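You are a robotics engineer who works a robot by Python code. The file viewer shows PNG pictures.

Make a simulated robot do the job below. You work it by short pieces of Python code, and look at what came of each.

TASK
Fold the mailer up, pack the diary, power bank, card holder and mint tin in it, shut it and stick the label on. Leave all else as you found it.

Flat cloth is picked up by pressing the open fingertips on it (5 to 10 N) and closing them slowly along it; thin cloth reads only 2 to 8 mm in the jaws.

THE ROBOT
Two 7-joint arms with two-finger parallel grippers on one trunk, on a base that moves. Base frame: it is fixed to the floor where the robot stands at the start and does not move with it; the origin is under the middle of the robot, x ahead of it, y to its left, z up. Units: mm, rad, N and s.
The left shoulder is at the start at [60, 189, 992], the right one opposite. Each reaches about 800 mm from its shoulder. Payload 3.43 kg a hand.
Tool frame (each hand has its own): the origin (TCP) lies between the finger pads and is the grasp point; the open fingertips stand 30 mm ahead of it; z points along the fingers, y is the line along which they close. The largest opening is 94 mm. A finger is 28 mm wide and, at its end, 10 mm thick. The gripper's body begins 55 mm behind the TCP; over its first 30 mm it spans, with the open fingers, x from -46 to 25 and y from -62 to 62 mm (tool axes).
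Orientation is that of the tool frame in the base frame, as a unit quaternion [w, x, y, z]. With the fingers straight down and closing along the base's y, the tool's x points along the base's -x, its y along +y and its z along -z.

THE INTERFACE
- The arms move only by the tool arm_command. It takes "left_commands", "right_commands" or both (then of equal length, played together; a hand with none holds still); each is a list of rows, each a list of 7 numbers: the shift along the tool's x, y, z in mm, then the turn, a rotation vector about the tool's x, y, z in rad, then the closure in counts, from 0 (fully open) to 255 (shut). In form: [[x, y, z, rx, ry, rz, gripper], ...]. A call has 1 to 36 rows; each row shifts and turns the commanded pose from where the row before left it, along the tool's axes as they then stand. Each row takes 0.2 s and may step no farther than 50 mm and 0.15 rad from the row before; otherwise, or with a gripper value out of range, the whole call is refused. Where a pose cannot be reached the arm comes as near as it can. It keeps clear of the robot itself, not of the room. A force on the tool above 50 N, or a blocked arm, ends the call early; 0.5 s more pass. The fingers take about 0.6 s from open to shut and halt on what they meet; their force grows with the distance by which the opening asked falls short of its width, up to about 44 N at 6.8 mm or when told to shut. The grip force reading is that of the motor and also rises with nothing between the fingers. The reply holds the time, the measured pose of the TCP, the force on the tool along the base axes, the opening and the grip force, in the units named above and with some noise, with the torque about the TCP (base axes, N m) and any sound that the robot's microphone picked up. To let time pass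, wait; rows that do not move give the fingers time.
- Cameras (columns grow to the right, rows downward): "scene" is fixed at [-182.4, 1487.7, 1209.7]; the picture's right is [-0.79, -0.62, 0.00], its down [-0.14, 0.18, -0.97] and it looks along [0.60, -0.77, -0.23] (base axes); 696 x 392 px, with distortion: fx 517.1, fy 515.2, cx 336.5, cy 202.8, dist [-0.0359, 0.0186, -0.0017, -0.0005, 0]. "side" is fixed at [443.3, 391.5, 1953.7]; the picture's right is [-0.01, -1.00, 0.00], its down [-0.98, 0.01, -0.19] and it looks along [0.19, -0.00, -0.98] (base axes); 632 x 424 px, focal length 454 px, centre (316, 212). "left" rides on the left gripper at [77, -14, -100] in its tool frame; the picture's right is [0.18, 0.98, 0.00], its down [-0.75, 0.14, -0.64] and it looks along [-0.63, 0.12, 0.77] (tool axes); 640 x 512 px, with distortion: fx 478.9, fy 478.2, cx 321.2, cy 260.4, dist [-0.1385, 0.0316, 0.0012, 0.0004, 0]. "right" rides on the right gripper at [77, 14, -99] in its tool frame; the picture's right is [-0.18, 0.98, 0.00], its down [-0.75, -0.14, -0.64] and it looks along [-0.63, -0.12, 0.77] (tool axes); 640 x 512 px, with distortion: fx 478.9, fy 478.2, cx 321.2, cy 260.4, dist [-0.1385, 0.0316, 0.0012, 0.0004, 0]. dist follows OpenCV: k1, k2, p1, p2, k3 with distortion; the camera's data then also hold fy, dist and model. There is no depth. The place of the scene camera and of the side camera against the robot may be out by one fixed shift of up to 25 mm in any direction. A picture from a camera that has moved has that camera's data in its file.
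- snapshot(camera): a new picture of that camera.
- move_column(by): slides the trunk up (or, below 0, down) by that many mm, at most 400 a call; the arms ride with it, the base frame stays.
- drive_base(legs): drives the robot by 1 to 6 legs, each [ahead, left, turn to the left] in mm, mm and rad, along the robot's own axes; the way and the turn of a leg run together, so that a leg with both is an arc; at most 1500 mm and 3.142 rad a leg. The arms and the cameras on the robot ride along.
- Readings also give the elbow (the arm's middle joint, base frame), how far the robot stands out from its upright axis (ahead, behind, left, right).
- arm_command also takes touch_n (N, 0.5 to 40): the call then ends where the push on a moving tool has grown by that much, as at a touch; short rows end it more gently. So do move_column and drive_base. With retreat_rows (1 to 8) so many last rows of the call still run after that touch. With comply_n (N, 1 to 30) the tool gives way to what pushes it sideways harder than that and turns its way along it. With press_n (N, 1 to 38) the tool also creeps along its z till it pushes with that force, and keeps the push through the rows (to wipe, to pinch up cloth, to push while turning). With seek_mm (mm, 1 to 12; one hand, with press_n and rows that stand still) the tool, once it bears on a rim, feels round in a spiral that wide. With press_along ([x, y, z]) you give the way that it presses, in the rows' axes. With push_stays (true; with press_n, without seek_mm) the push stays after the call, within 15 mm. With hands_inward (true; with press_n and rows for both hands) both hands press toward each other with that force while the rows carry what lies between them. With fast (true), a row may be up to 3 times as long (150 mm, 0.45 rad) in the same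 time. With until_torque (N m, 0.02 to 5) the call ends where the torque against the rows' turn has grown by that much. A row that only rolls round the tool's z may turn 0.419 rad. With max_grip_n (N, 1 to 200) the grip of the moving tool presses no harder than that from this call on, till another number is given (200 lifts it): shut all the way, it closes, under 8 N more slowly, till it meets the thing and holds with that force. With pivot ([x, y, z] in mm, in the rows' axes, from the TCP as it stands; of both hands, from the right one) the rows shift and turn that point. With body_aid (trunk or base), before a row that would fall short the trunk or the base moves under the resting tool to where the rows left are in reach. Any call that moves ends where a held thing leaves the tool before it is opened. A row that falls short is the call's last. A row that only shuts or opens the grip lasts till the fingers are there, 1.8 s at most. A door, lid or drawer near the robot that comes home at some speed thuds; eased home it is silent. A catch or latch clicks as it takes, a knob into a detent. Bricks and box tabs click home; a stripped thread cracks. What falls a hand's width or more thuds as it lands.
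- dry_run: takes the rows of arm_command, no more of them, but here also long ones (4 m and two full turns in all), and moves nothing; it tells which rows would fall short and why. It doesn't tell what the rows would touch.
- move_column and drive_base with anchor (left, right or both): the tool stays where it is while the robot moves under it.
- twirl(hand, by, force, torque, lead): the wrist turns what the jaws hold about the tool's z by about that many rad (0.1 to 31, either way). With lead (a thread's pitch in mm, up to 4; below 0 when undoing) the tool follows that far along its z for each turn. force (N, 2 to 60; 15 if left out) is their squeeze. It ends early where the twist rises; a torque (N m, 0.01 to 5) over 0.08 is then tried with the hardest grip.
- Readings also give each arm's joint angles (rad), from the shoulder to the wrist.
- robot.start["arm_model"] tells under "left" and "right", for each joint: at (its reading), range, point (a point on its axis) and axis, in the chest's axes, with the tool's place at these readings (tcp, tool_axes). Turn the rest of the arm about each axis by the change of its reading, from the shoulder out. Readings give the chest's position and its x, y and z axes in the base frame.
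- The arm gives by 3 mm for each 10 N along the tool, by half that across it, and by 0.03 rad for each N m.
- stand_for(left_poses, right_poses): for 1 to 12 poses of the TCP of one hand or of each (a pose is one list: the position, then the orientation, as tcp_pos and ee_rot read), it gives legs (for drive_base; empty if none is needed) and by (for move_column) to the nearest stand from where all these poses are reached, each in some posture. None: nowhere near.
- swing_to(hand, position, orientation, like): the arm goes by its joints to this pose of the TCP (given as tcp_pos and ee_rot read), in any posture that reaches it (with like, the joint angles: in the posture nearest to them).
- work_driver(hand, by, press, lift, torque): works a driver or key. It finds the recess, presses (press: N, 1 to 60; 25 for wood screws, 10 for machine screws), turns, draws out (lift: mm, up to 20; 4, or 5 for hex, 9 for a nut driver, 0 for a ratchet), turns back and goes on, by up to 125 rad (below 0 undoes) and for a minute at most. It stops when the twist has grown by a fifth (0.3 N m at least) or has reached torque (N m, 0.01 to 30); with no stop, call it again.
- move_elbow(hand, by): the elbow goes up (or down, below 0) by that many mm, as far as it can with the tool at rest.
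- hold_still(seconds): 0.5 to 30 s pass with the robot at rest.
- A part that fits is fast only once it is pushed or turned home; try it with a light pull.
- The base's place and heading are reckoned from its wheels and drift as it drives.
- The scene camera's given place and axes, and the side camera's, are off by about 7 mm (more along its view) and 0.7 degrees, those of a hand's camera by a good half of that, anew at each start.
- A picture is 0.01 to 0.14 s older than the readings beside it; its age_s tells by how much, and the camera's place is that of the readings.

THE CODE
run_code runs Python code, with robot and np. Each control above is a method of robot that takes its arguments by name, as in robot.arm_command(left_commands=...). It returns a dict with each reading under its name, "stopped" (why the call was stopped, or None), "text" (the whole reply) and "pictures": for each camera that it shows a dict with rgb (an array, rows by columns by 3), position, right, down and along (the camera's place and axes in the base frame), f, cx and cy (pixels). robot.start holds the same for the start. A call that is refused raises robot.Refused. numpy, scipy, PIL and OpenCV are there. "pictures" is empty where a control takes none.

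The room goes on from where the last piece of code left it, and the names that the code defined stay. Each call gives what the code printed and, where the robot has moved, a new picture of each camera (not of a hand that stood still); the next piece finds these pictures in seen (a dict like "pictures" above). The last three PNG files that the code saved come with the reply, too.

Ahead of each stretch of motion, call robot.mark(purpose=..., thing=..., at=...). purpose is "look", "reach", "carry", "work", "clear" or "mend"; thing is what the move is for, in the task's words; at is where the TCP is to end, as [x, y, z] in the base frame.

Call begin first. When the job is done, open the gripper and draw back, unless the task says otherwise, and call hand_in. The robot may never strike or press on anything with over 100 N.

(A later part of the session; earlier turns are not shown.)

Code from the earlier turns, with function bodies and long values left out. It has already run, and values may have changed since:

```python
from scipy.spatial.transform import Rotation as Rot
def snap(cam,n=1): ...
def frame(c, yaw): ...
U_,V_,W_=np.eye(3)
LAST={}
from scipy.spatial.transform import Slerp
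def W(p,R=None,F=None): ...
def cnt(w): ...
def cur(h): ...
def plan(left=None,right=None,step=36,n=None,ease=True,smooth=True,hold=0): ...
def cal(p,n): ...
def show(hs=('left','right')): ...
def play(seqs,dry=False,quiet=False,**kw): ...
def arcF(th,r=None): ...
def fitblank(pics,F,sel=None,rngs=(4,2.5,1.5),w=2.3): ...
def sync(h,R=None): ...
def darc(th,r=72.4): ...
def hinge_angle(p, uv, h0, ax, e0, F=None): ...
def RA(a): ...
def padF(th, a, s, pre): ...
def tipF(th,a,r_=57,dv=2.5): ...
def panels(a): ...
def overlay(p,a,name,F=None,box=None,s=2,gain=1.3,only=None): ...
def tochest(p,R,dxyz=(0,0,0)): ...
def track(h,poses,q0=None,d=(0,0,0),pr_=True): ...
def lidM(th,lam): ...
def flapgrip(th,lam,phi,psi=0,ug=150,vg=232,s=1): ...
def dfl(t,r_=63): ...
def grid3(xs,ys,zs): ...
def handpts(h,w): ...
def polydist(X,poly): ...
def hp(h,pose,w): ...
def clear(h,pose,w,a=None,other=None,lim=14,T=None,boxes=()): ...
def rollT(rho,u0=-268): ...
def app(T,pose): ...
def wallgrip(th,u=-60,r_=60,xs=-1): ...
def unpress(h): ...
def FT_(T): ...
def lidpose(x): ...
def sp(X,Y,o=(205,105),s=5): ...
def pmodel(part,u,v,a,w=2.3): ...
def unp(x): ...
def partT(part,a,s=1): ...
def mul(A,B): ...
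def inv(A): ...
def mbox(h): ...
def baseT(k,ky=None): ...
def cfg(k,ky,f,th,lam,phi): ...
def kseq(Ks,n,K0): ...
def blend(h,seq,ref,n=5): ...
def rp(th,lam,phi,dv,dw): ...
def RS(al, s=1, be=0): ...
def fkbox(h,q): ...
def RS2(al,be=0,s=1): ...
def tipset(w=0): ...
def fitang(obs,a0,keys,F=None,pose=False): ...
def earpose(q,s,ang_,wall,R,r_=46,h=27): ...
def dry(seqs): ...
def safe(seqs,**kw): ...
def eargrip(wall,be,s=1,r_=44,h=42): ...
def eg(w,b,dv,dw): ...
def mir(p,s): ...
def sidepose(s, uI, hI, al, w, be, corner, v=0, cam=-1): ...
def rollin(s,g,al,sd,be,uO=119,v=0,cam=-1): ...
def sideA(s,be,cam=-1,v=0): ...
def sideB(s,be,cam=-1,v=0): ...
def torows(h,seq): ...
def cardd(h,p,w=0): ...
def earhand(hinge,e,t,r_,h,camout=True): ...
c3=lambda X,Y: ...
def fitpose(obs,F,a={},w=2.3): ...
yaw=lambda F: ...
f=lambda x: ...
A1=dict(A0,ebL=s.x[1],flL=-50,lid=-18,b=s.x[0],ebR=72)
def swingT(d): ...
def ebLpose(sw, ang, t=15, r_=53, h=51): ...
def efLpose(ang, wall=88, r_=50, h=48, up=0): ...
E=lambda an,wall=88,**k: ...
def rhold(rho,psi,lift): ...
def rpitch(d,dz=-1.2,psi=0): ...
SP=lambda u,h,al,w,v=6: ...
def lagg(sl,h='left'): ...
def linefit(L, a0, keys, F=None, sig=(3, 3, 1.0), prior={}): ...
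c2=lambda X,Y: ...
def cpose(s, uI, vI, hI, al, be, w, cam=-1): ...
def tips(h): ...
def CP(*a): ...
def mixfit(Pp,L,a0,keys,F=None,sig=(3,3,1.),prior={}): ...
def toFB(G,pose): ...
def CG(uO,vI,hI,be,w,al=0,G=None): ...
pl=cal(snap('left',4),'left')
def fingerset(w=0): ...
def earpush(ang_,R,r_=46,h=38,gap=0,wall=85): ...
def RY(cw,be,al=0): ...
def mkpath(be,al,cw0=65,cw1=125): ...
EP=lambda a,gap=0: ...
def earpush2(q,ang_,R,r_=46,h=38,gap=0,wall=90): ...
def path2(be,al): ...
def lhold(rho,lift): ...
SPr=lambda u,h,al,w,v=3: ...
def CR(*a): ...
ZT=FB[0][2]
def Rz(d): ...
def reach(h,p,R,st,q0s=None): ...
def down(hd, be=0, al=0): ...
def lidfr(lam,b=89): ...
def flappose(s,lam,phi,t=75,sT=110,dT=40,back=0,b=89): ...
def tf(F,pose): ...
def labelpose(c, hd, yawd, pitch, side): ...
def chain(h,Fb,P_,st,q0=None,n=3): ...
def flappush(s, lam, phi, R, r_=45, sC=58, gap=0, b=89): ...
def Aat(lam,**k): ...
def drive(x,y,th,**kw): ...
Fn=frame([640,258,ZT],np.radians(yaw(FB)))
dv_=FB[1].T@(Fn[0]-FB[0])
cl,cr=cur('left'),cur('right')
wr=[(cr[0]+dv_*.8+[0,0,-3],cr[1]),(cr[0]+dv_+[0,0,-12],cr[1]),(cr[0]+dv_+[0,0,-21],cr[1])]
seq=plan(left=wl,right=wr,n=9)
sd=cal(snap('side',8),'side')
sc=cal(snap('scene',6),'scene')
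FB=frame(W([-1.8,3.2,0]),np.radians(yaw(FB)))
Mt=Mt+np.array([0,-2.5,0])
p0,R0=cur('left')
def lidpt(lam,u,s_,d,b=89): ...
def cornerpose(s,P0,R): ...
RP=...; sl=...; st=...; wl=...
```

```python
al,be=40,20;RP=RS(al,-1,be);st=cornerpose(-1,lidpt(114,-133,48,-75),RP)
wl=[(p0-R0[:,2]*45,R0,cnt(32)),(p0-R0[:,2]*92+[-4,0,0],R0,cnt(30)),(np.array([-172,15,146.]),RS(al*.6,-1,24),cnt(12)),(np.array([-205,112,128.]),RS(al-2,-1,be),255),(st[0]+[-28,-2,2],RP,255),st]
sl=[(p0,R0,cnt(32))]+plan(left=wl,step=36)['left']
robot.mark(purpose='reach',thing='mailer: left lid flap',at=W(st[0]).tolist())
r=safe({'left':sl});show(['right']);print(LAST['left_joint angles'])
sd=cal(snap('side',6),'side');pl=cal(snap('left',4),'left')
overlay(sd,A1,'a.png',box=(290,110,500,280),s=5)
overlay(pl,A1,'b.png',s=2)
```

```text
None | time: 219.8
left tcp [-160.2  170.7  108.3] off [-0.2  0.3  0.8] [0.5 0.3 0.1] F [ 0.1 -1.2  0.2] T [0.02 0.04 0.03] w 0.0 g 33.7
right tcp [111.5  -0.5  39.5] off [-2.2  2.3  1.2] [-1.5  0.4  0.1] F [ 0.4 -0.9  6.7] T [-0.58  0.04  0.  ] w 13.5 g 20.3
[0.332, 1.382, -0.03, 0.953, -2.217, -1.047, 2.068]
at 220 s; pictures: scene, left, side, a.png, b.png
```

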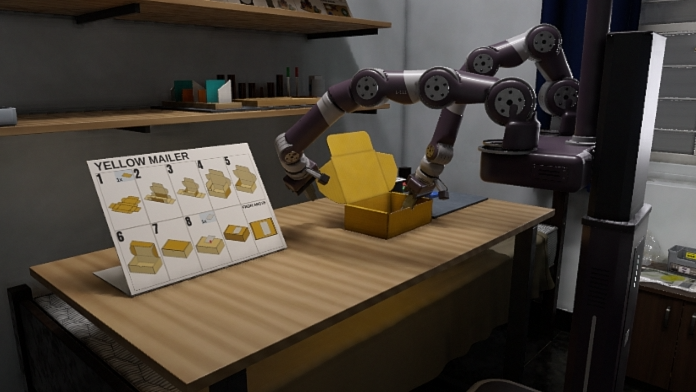

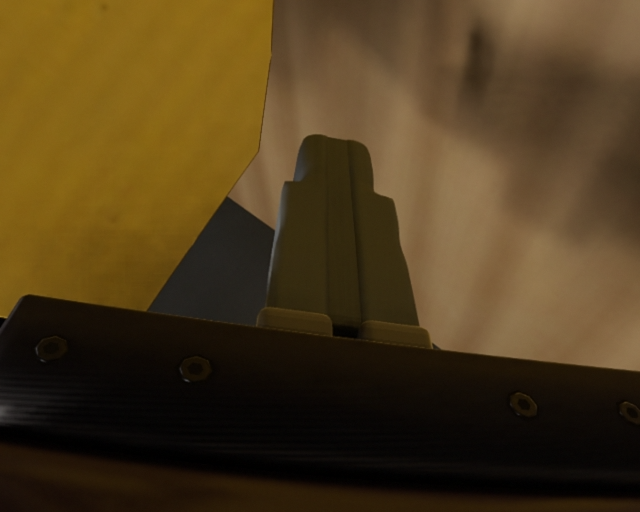

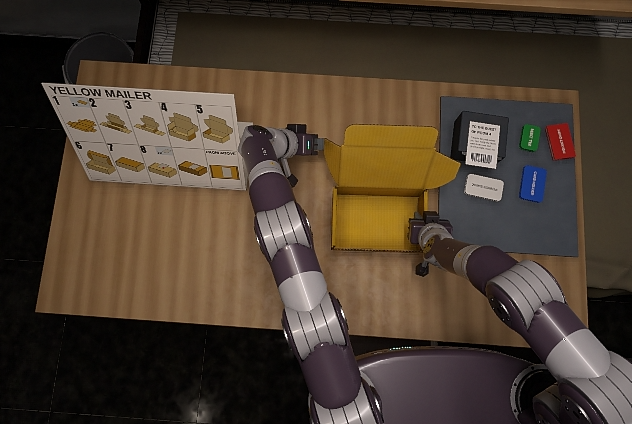

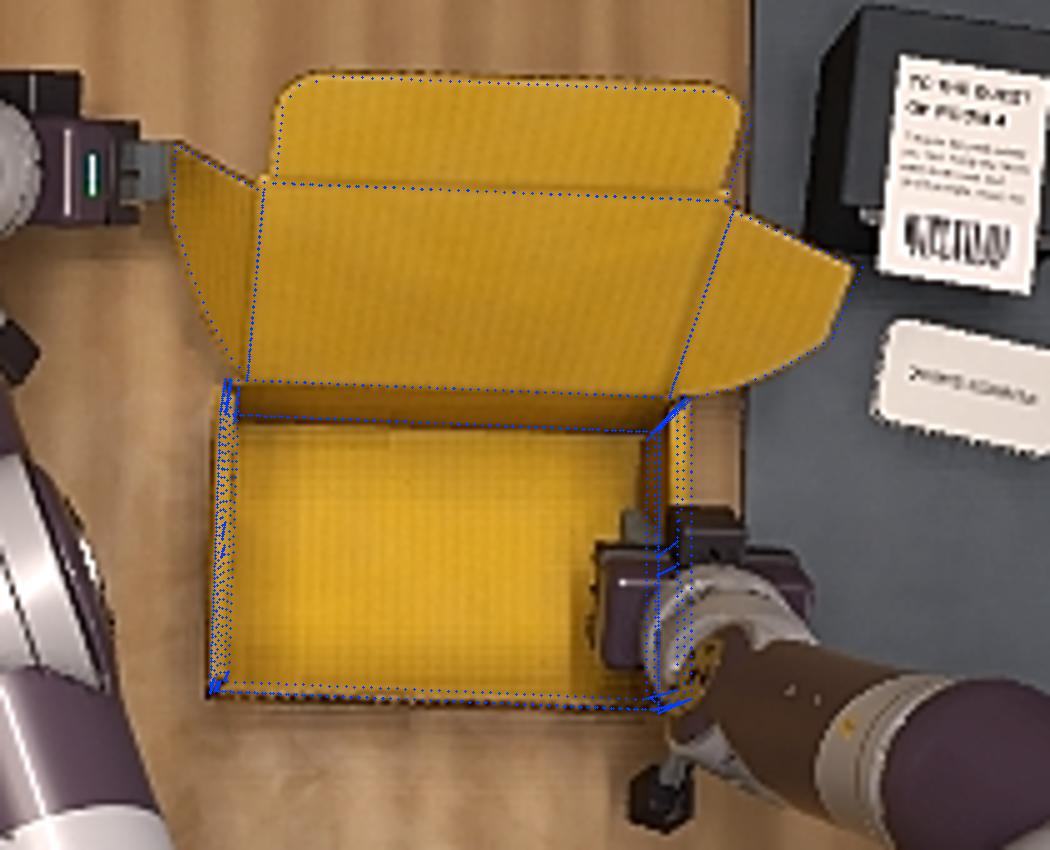

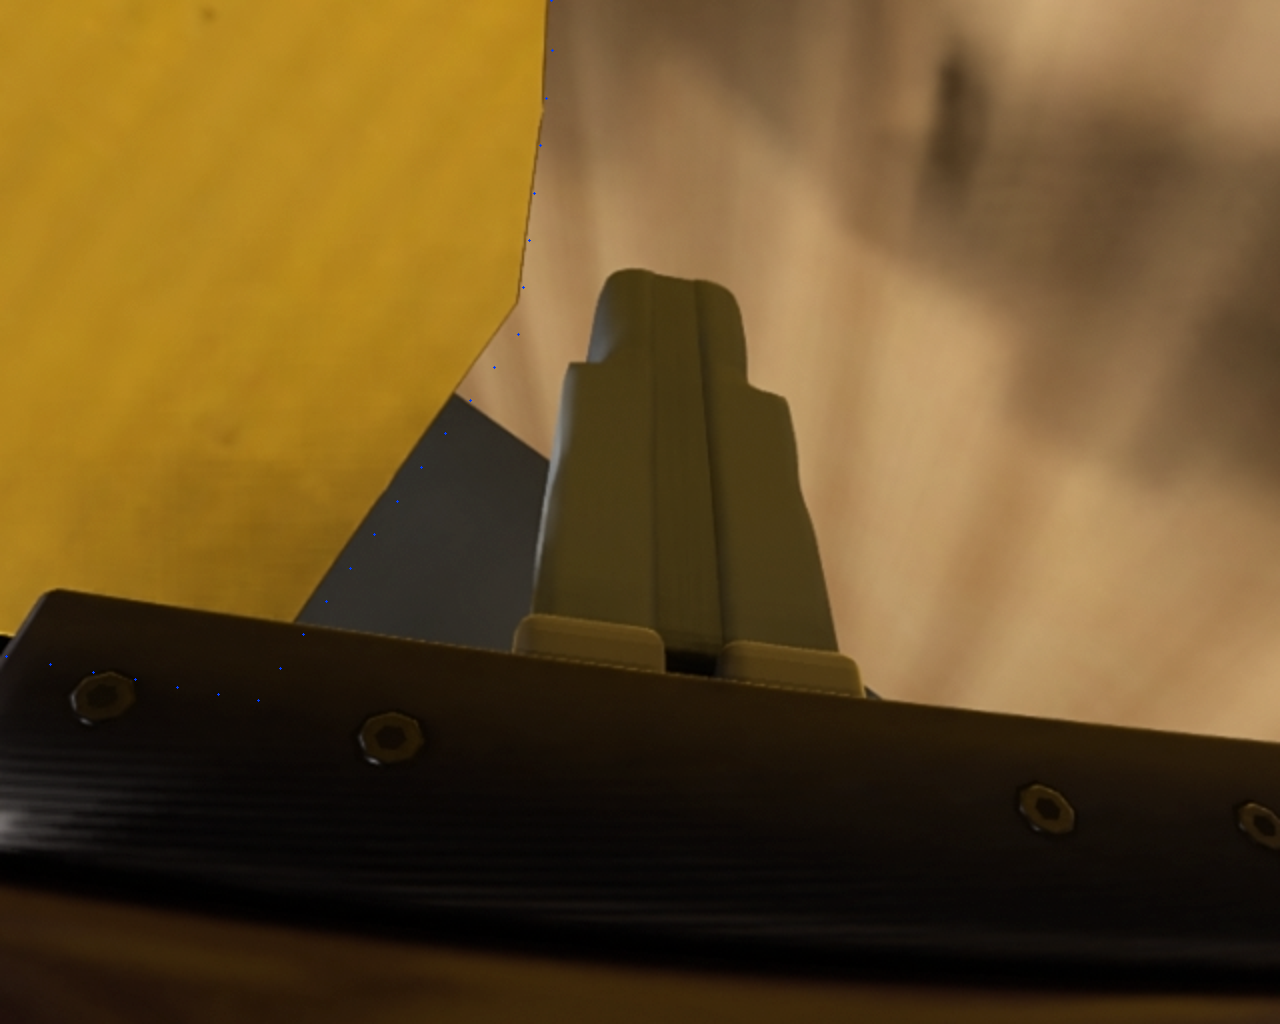

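```python
RP2=RS(42,-1,12)
Rm=lambda t:Slerp([0,1],Rot.from_matrix([RP,RP2]))(t).as_matrix()
wl=[cornerpose(-1,lidpt(*a),Rm(t)) for a,t in[((114,-131,57,-67),.1),((104,-134,57,-45),.4),((94,-141,57,-23),.7),((87,-148,57,-4),1)]]
robot.mark(purpose='work',thing='mailer: fold left lid flap forward',at=W(wl[-1][0]).tolist())
r=safe(plan(left=wl,step=20));show(['right'])
sd=cal(snap('side',4),'side');pl=cal(snap('left',4),'left');sc=cal(snap('scene',4),'scene')
At=Aat(87,flL=-3)
overlay(sd,At,'a.png',box=(290,110,500,280),s=5)
overlay(sc,At,'b.png',box=(290,110,470,250),s=6)
overlay(pl,At,'c.png',s=2)
```

```text
None | time: 221.8
left tcp [-176.8   83.3  148.8] off [-1.3 -3.  -0.3] [ 0.4 -0.   0.2] F [-4.3  2.   1.4] T [-0.02 -0.04 -0.05] w 0.0 g 34.1
right tcp [112.1  -2.5  37.9] off [-1.6  0.3 -0.4] [-1.3  0.4  0.6] F [ 3.2 -3.6  7. ] T [-0.28  0.03  0.27] w 13.6 g 20.5
at 222 s; pictures: scene, left, side, a.png, b.png, c.png
```

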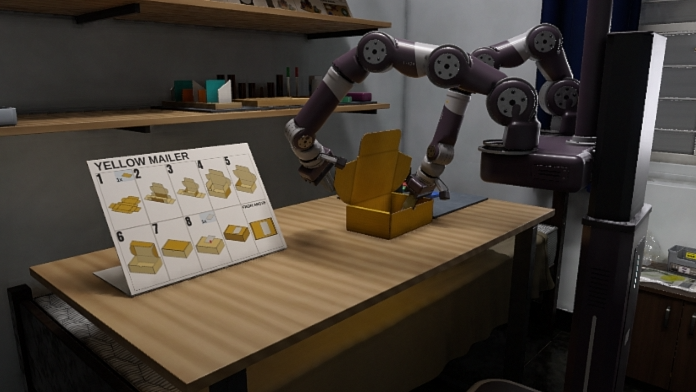

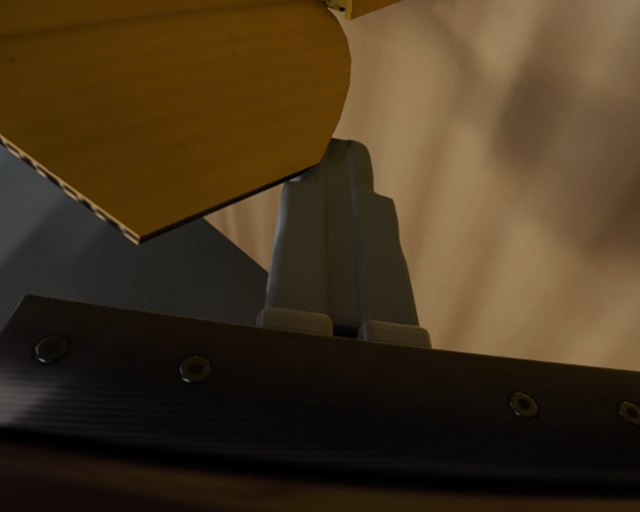

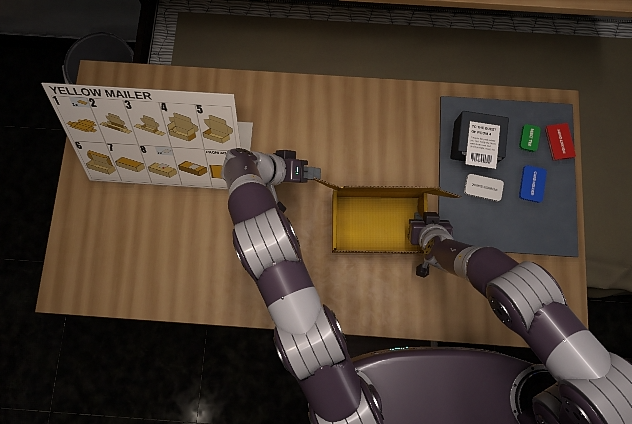

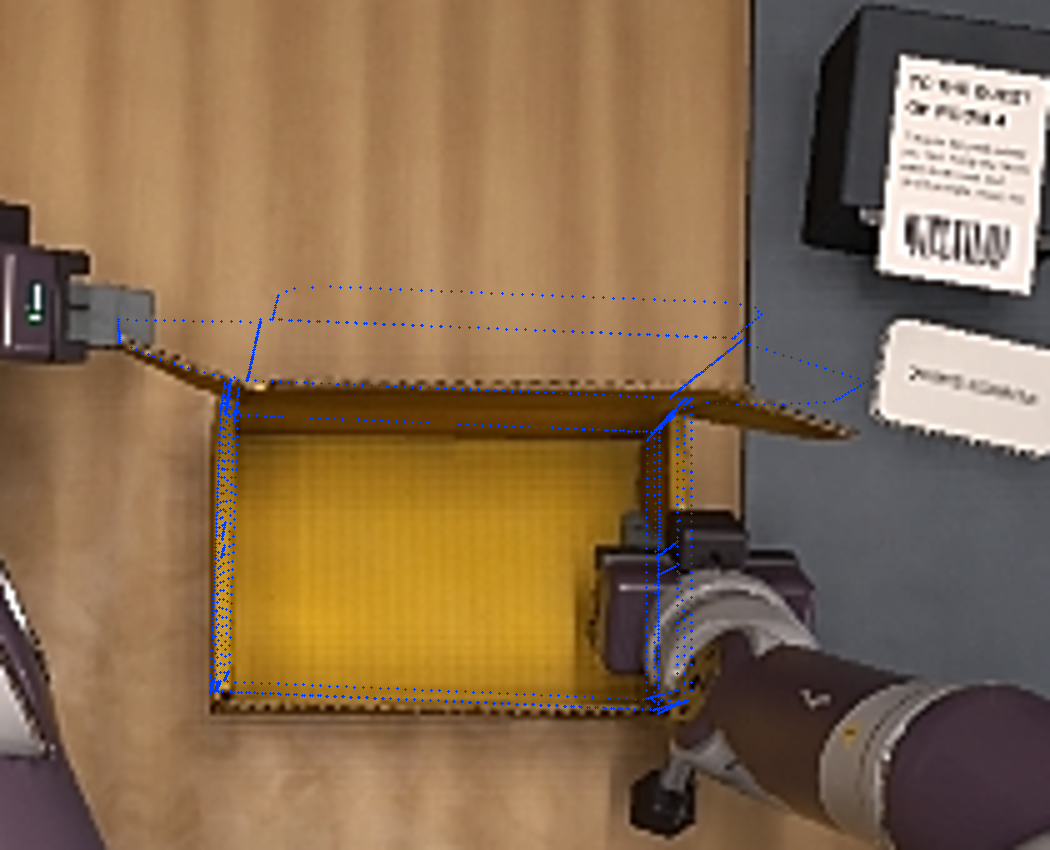

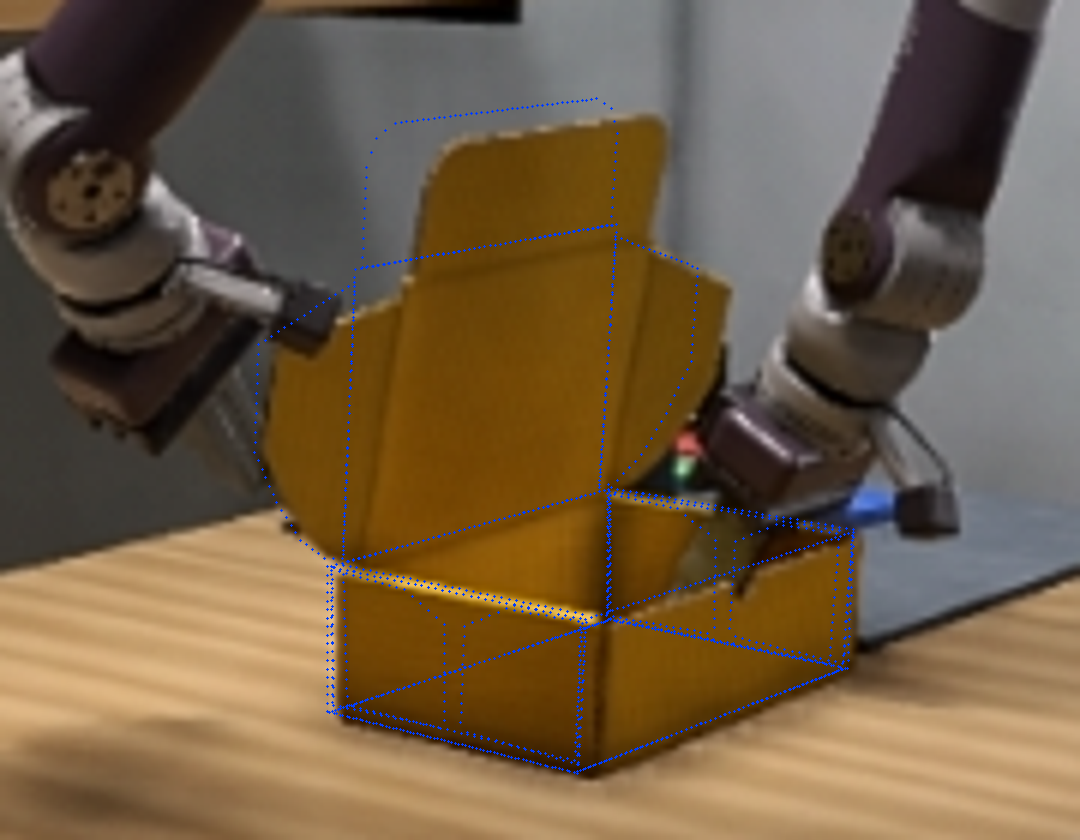

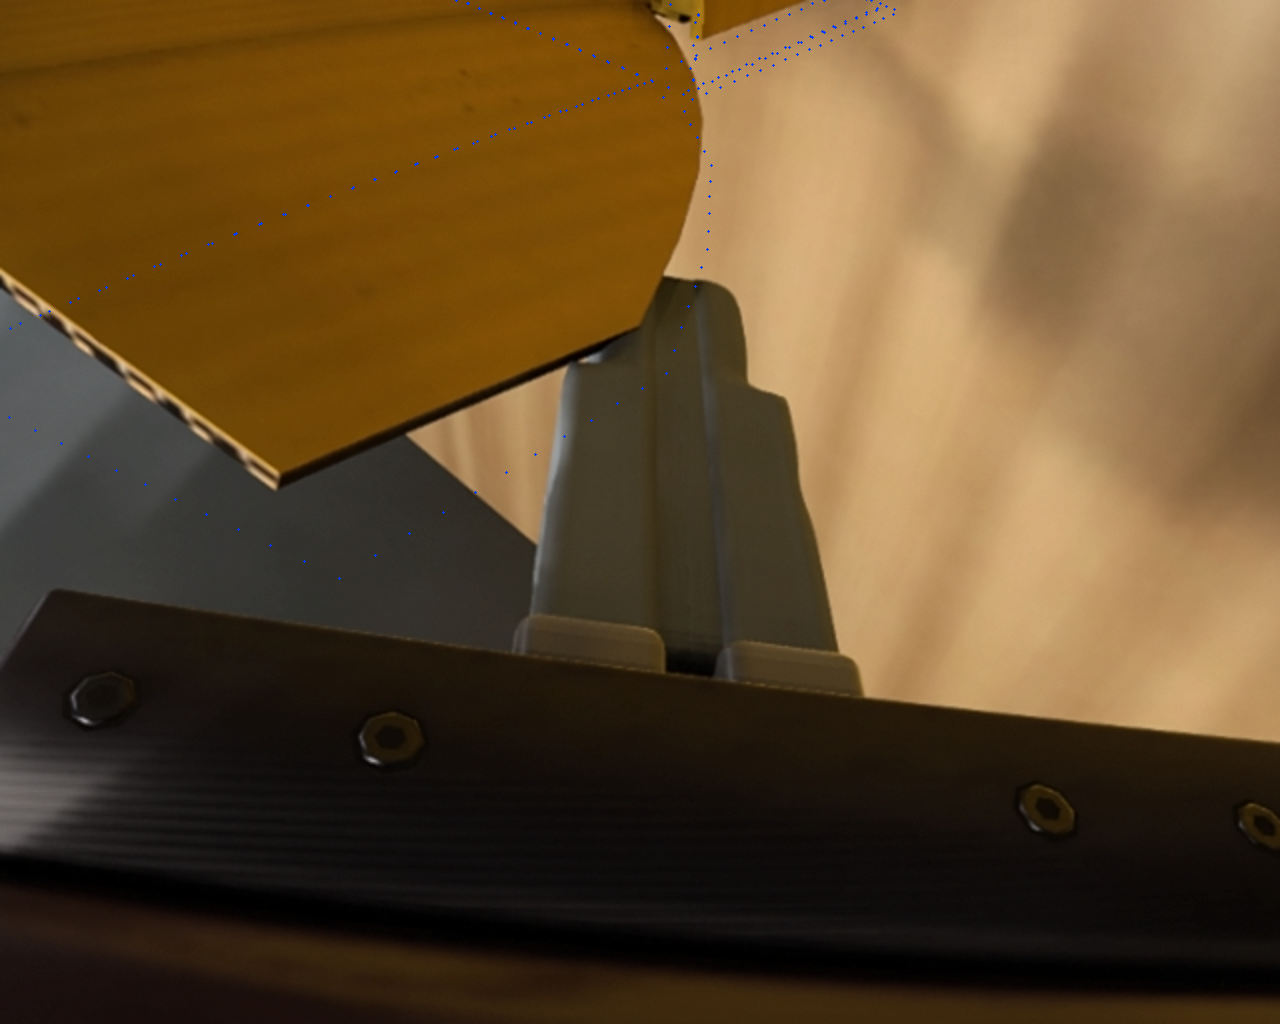

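```python
off=np.array([1.0,0,0])
def FP(lam,phi,R=RP2,r_=48,sC=56): p,R,g=flappush(-1,lam,phi,R,r_,sC);return p+off,R,g
wl=[cornerpose(-1,lidpt(80,-153,56,-6)+off,RP2),FP(80,3),FP(81,15),FP(83,28),FP(86,42),FP(88,55)]
robot.mark(purpose='work',thing='mailer: fold left lid flap forward',at=W(wl[-1][0]).tolist())
r=safe(plan(left=wl,step=12));show(['right'])
sd=cal(snap('side',4),'side');pl=cal(snap('left',4),'left');sc=cal(snap('scene',4),'scene')
At=Aat(88,flL=55)
overlay(sd,At,'a.png',box=(290,110,500,280),s=5)
overlay(sc,At,'b.png',box=(290,110,470,250),s=6)
overlay(pl,At,'c.png',s=2)
```

```text
None | time: 223.5
left tcp [-159.4   43.6  144.9] off [ 0.6 -1.1 -1.7] [0.4 0.1 0.3] F [-1.8 -0.3 -0.4] T [-0.03  0.02 -0.03] w 0.0 g 34.6
right tcp [112.4  -2.   37.9] off [-1.3  0.8 -0.4] [-1.4  0.3  0. ] F [ 2.9 -1.4  5.9] T [-0.49 -0.06  0.13] w 13.6 g 20.4
at 224 s; pictures: scene, left, side, a.png, b.png, c.png
```

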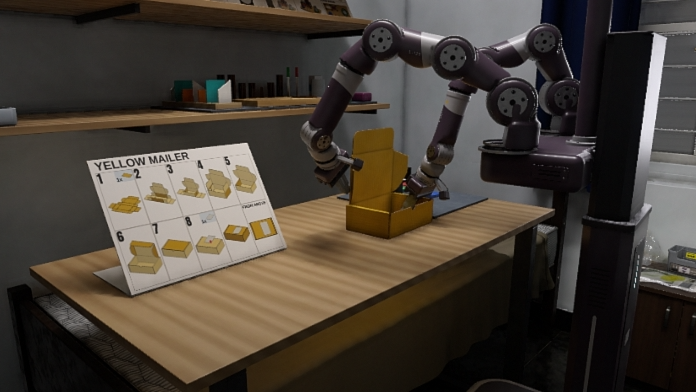

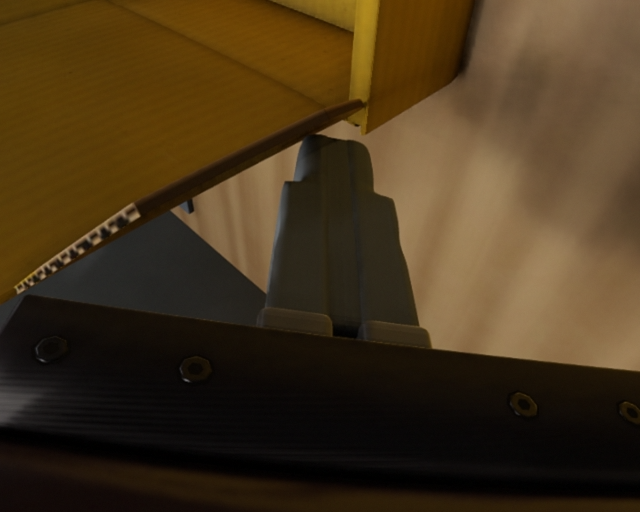

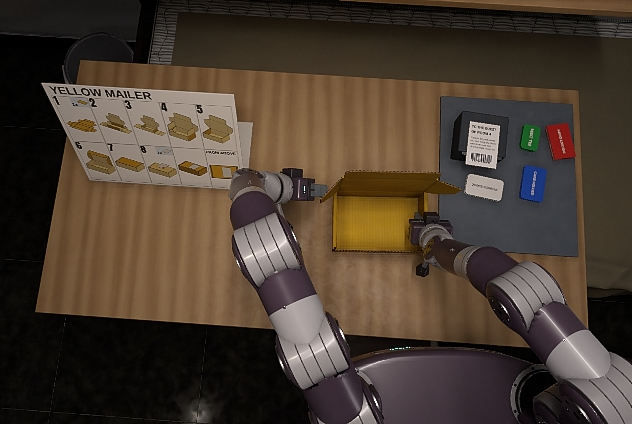

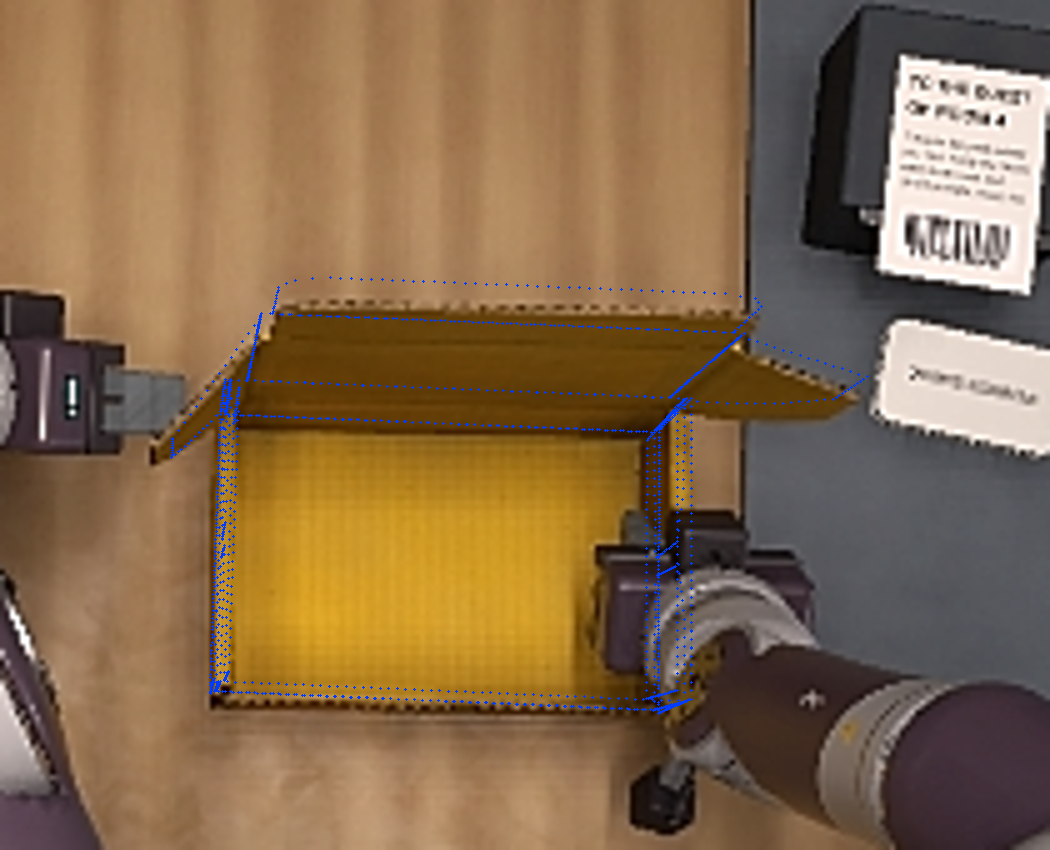

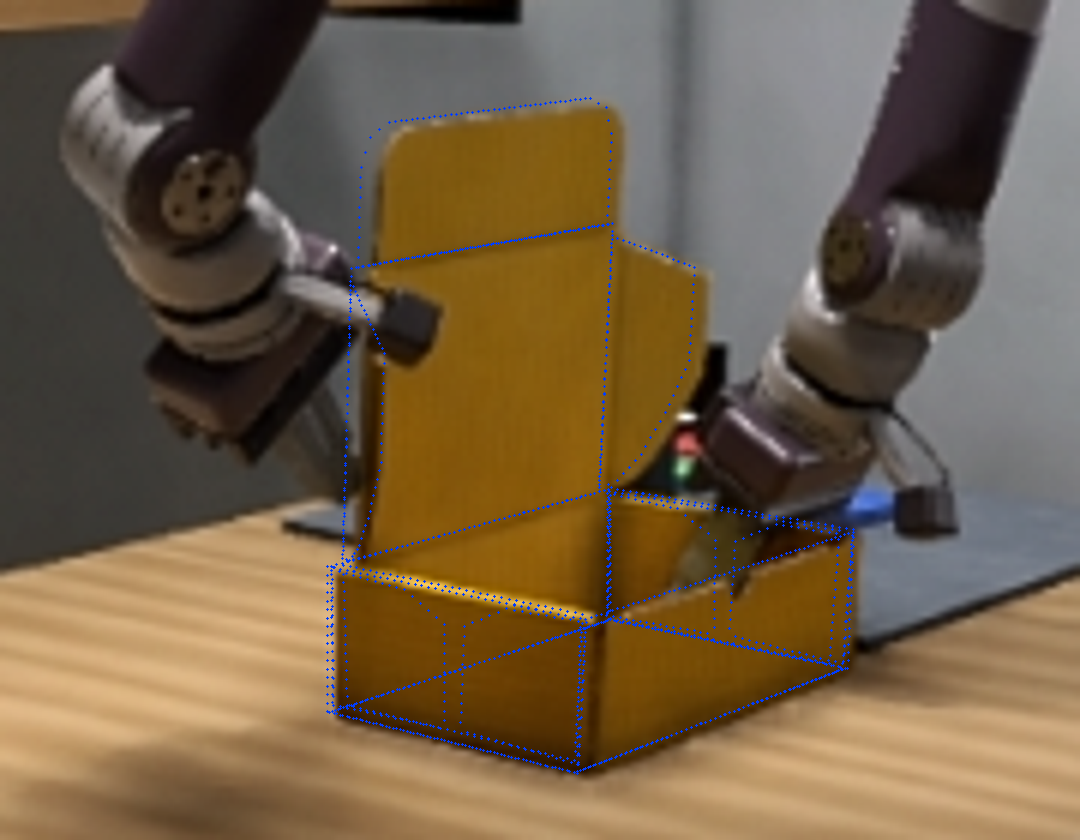

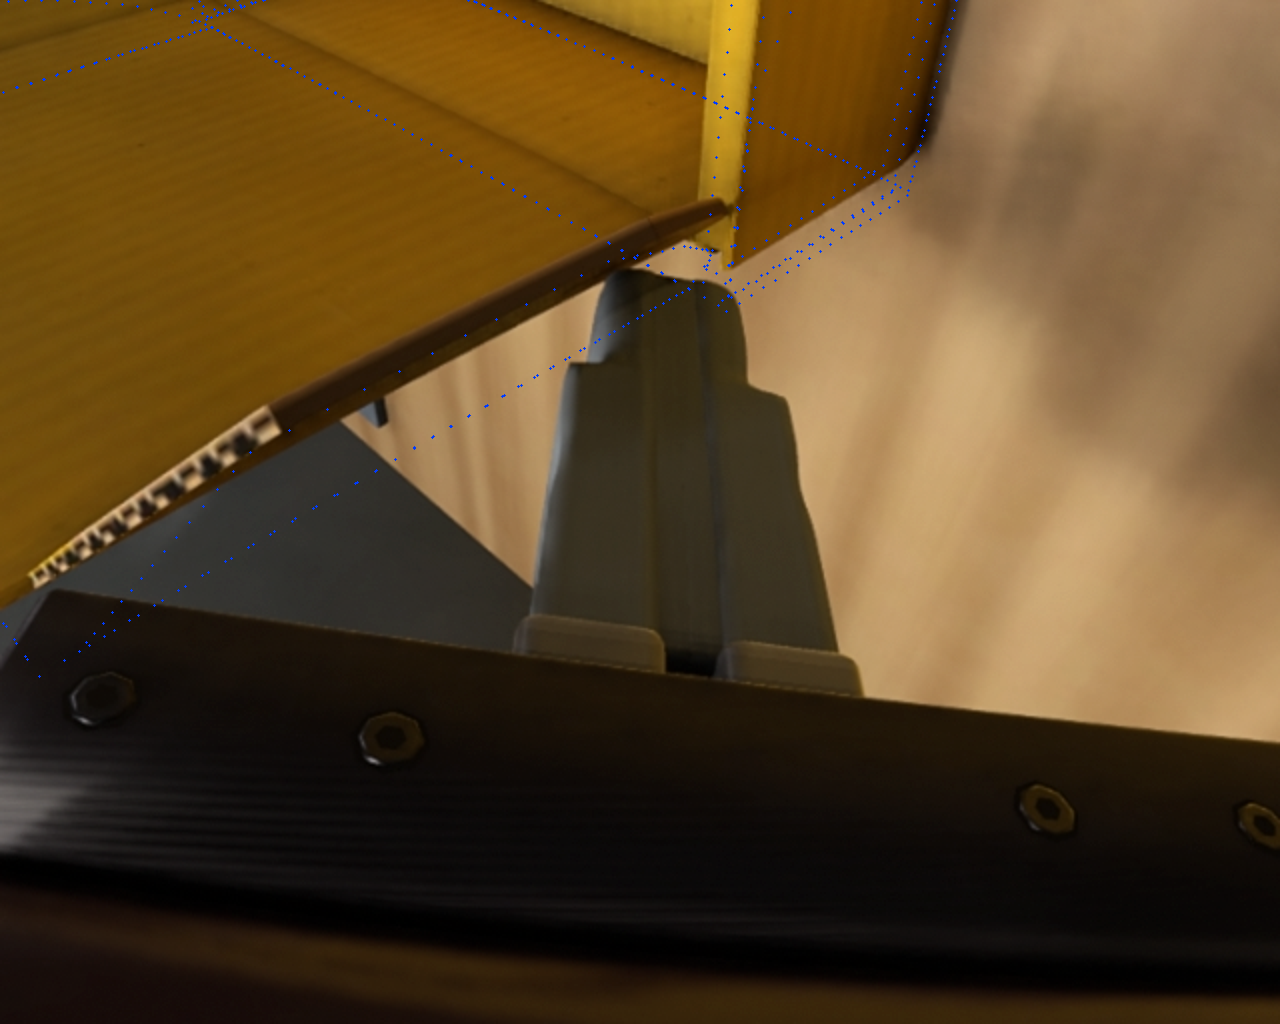

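```python
off=np.array([3.5,-5,0])
wl=[FP(90,68),FP(92,82),FP(94,94),FP(95,104)]
robot.mark(purpose='work',thing='mailer: fold left lid flap forward',at=W(wl[-1][0]).tolist())
r=safe(plan(left=wl,step=12));show(['right'])
sd=cal(snap('side',4),'side');pl=cal(snap('left',4),'left');sc=cal(snap('scene',4),'scene')
At=Aat(95,flL=100)
overlay(sd,At,'a.png',box=(290,110,500,280),s=5)
overlay(sc,At,'b.png',box=(290,110,470,250),s=6)
```

```text
None | time: 224.9
left tcp [-120.3   38.9  151.6] off [-1.8  0.3 -0.3] [0.4 0.4 0.8] F [-6.5  0.8 -1.2] T [-0.    0.1   0.11] w 0.0 g 33.5
right tcp [114.4  -1.2  38.5] off [0.7 1.6 0.2] [-1.3  1.1 -0.1] F [ 9.2 -1.2  6.2] T [-0.39  0.48  0.  ] w 13.6 g 20.5
at 225 s; pictures: scene, left, side, a.png, b.png
```

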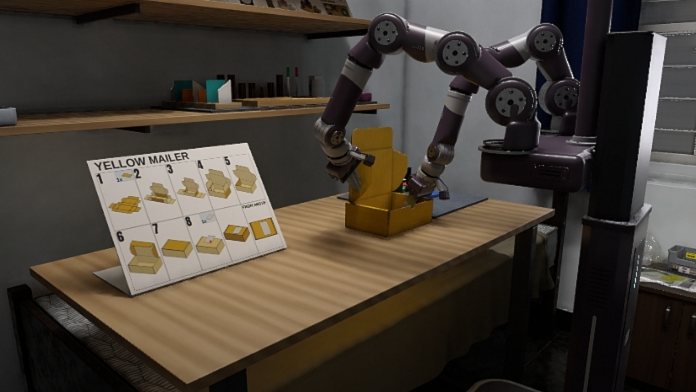

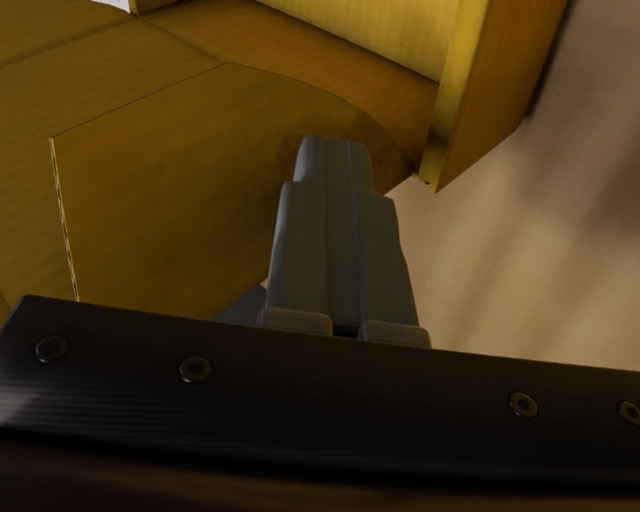

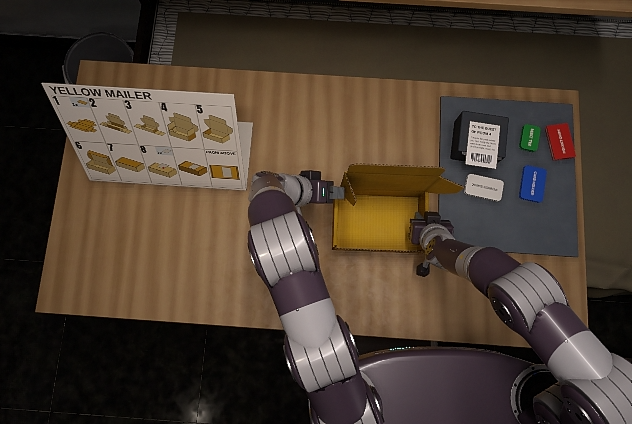

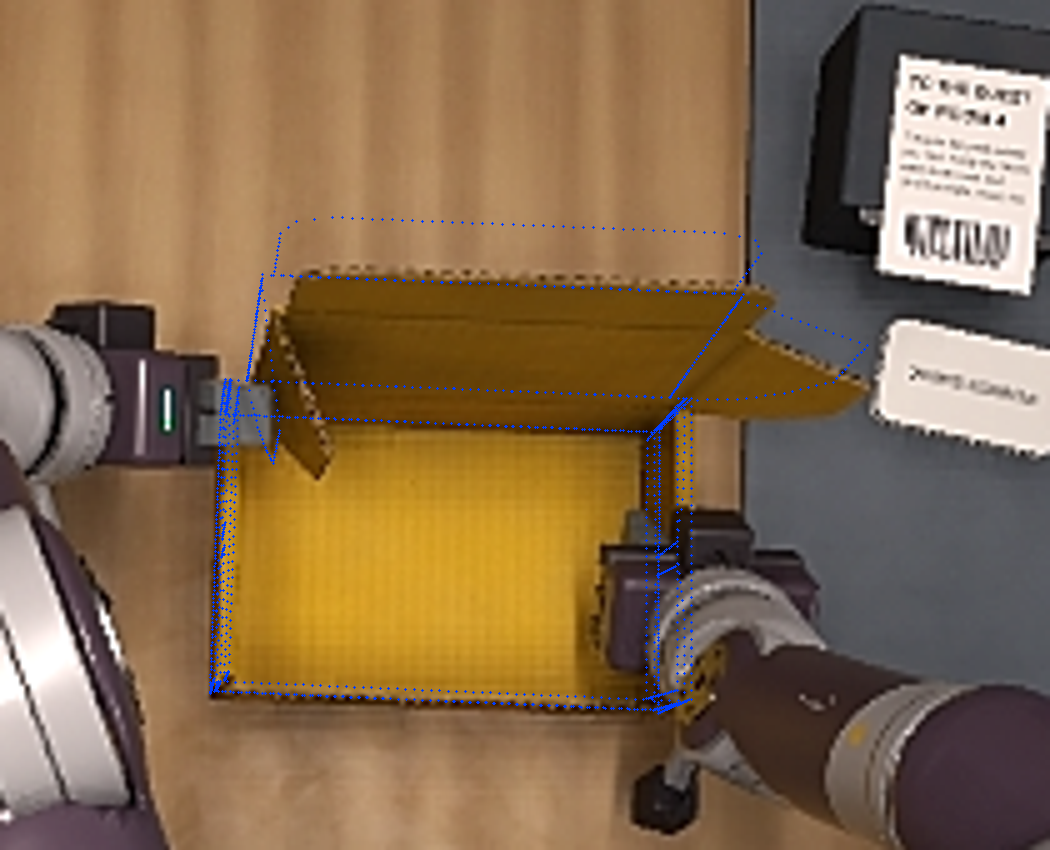

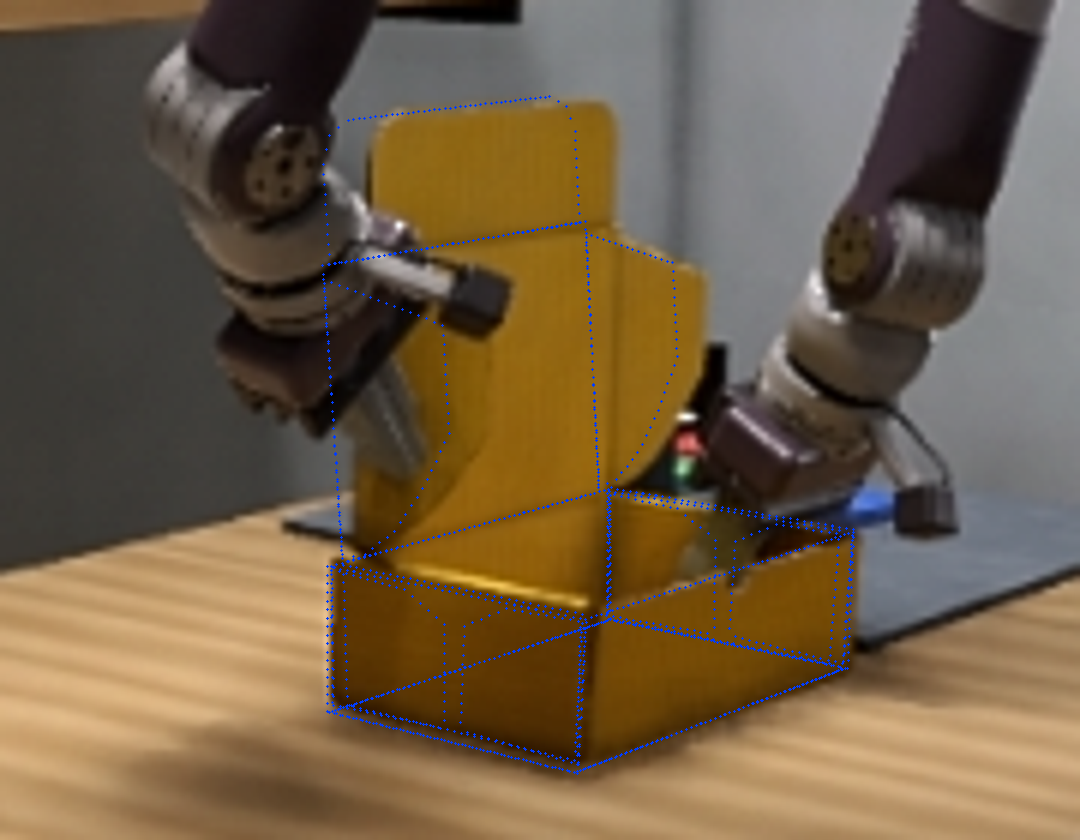

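```python
park=cornerpose(-1,np.array([-196,70,150.]),RP2)
wl=[FP(94,88),FP(95,66),cornerpose(-1,np.array([-158,58,138.]),RP2),park]
robot.mark(purpose='clear',thing='mailer: left lid flap',at=W(park[0]).tolist())
r=safe(plan(left=wl,step=24));show(['right'])
sd=cal(snap('side',6),'side');pl=cal(snap('left',4),'left');sc=cal(snap('scene',4),'scene')
At=Aat(107,flL=50)
overlay(sd,At,'a.png',box=(290,110,500,280),s=5)
overlay(sc,At,'b.png',box=(290,110,470,250),s=6)
overlay(pl,At,'c.png',s=2)
```

```text
None | time: 226.7
left tcp [-224.6   77.7  168.5] off [-1.1 -2.8  0.4] [ 0.3 -0.   0.2] F [ 0.1  0.  -0.1] T [ 0.   -0.01  0.03] w 0.0 g 34.2
right tcp [111.5  -1.4  38.6] off [-2.2  1.4  0.3] [-1.3  0.3  0.1] F [ 1.8 -0.6  5.6] T [-0.51  0.    0.05] w 13.5 g 20.5
at 227 s; pictures: scene, left, side, a.png, b.png, c.png
```

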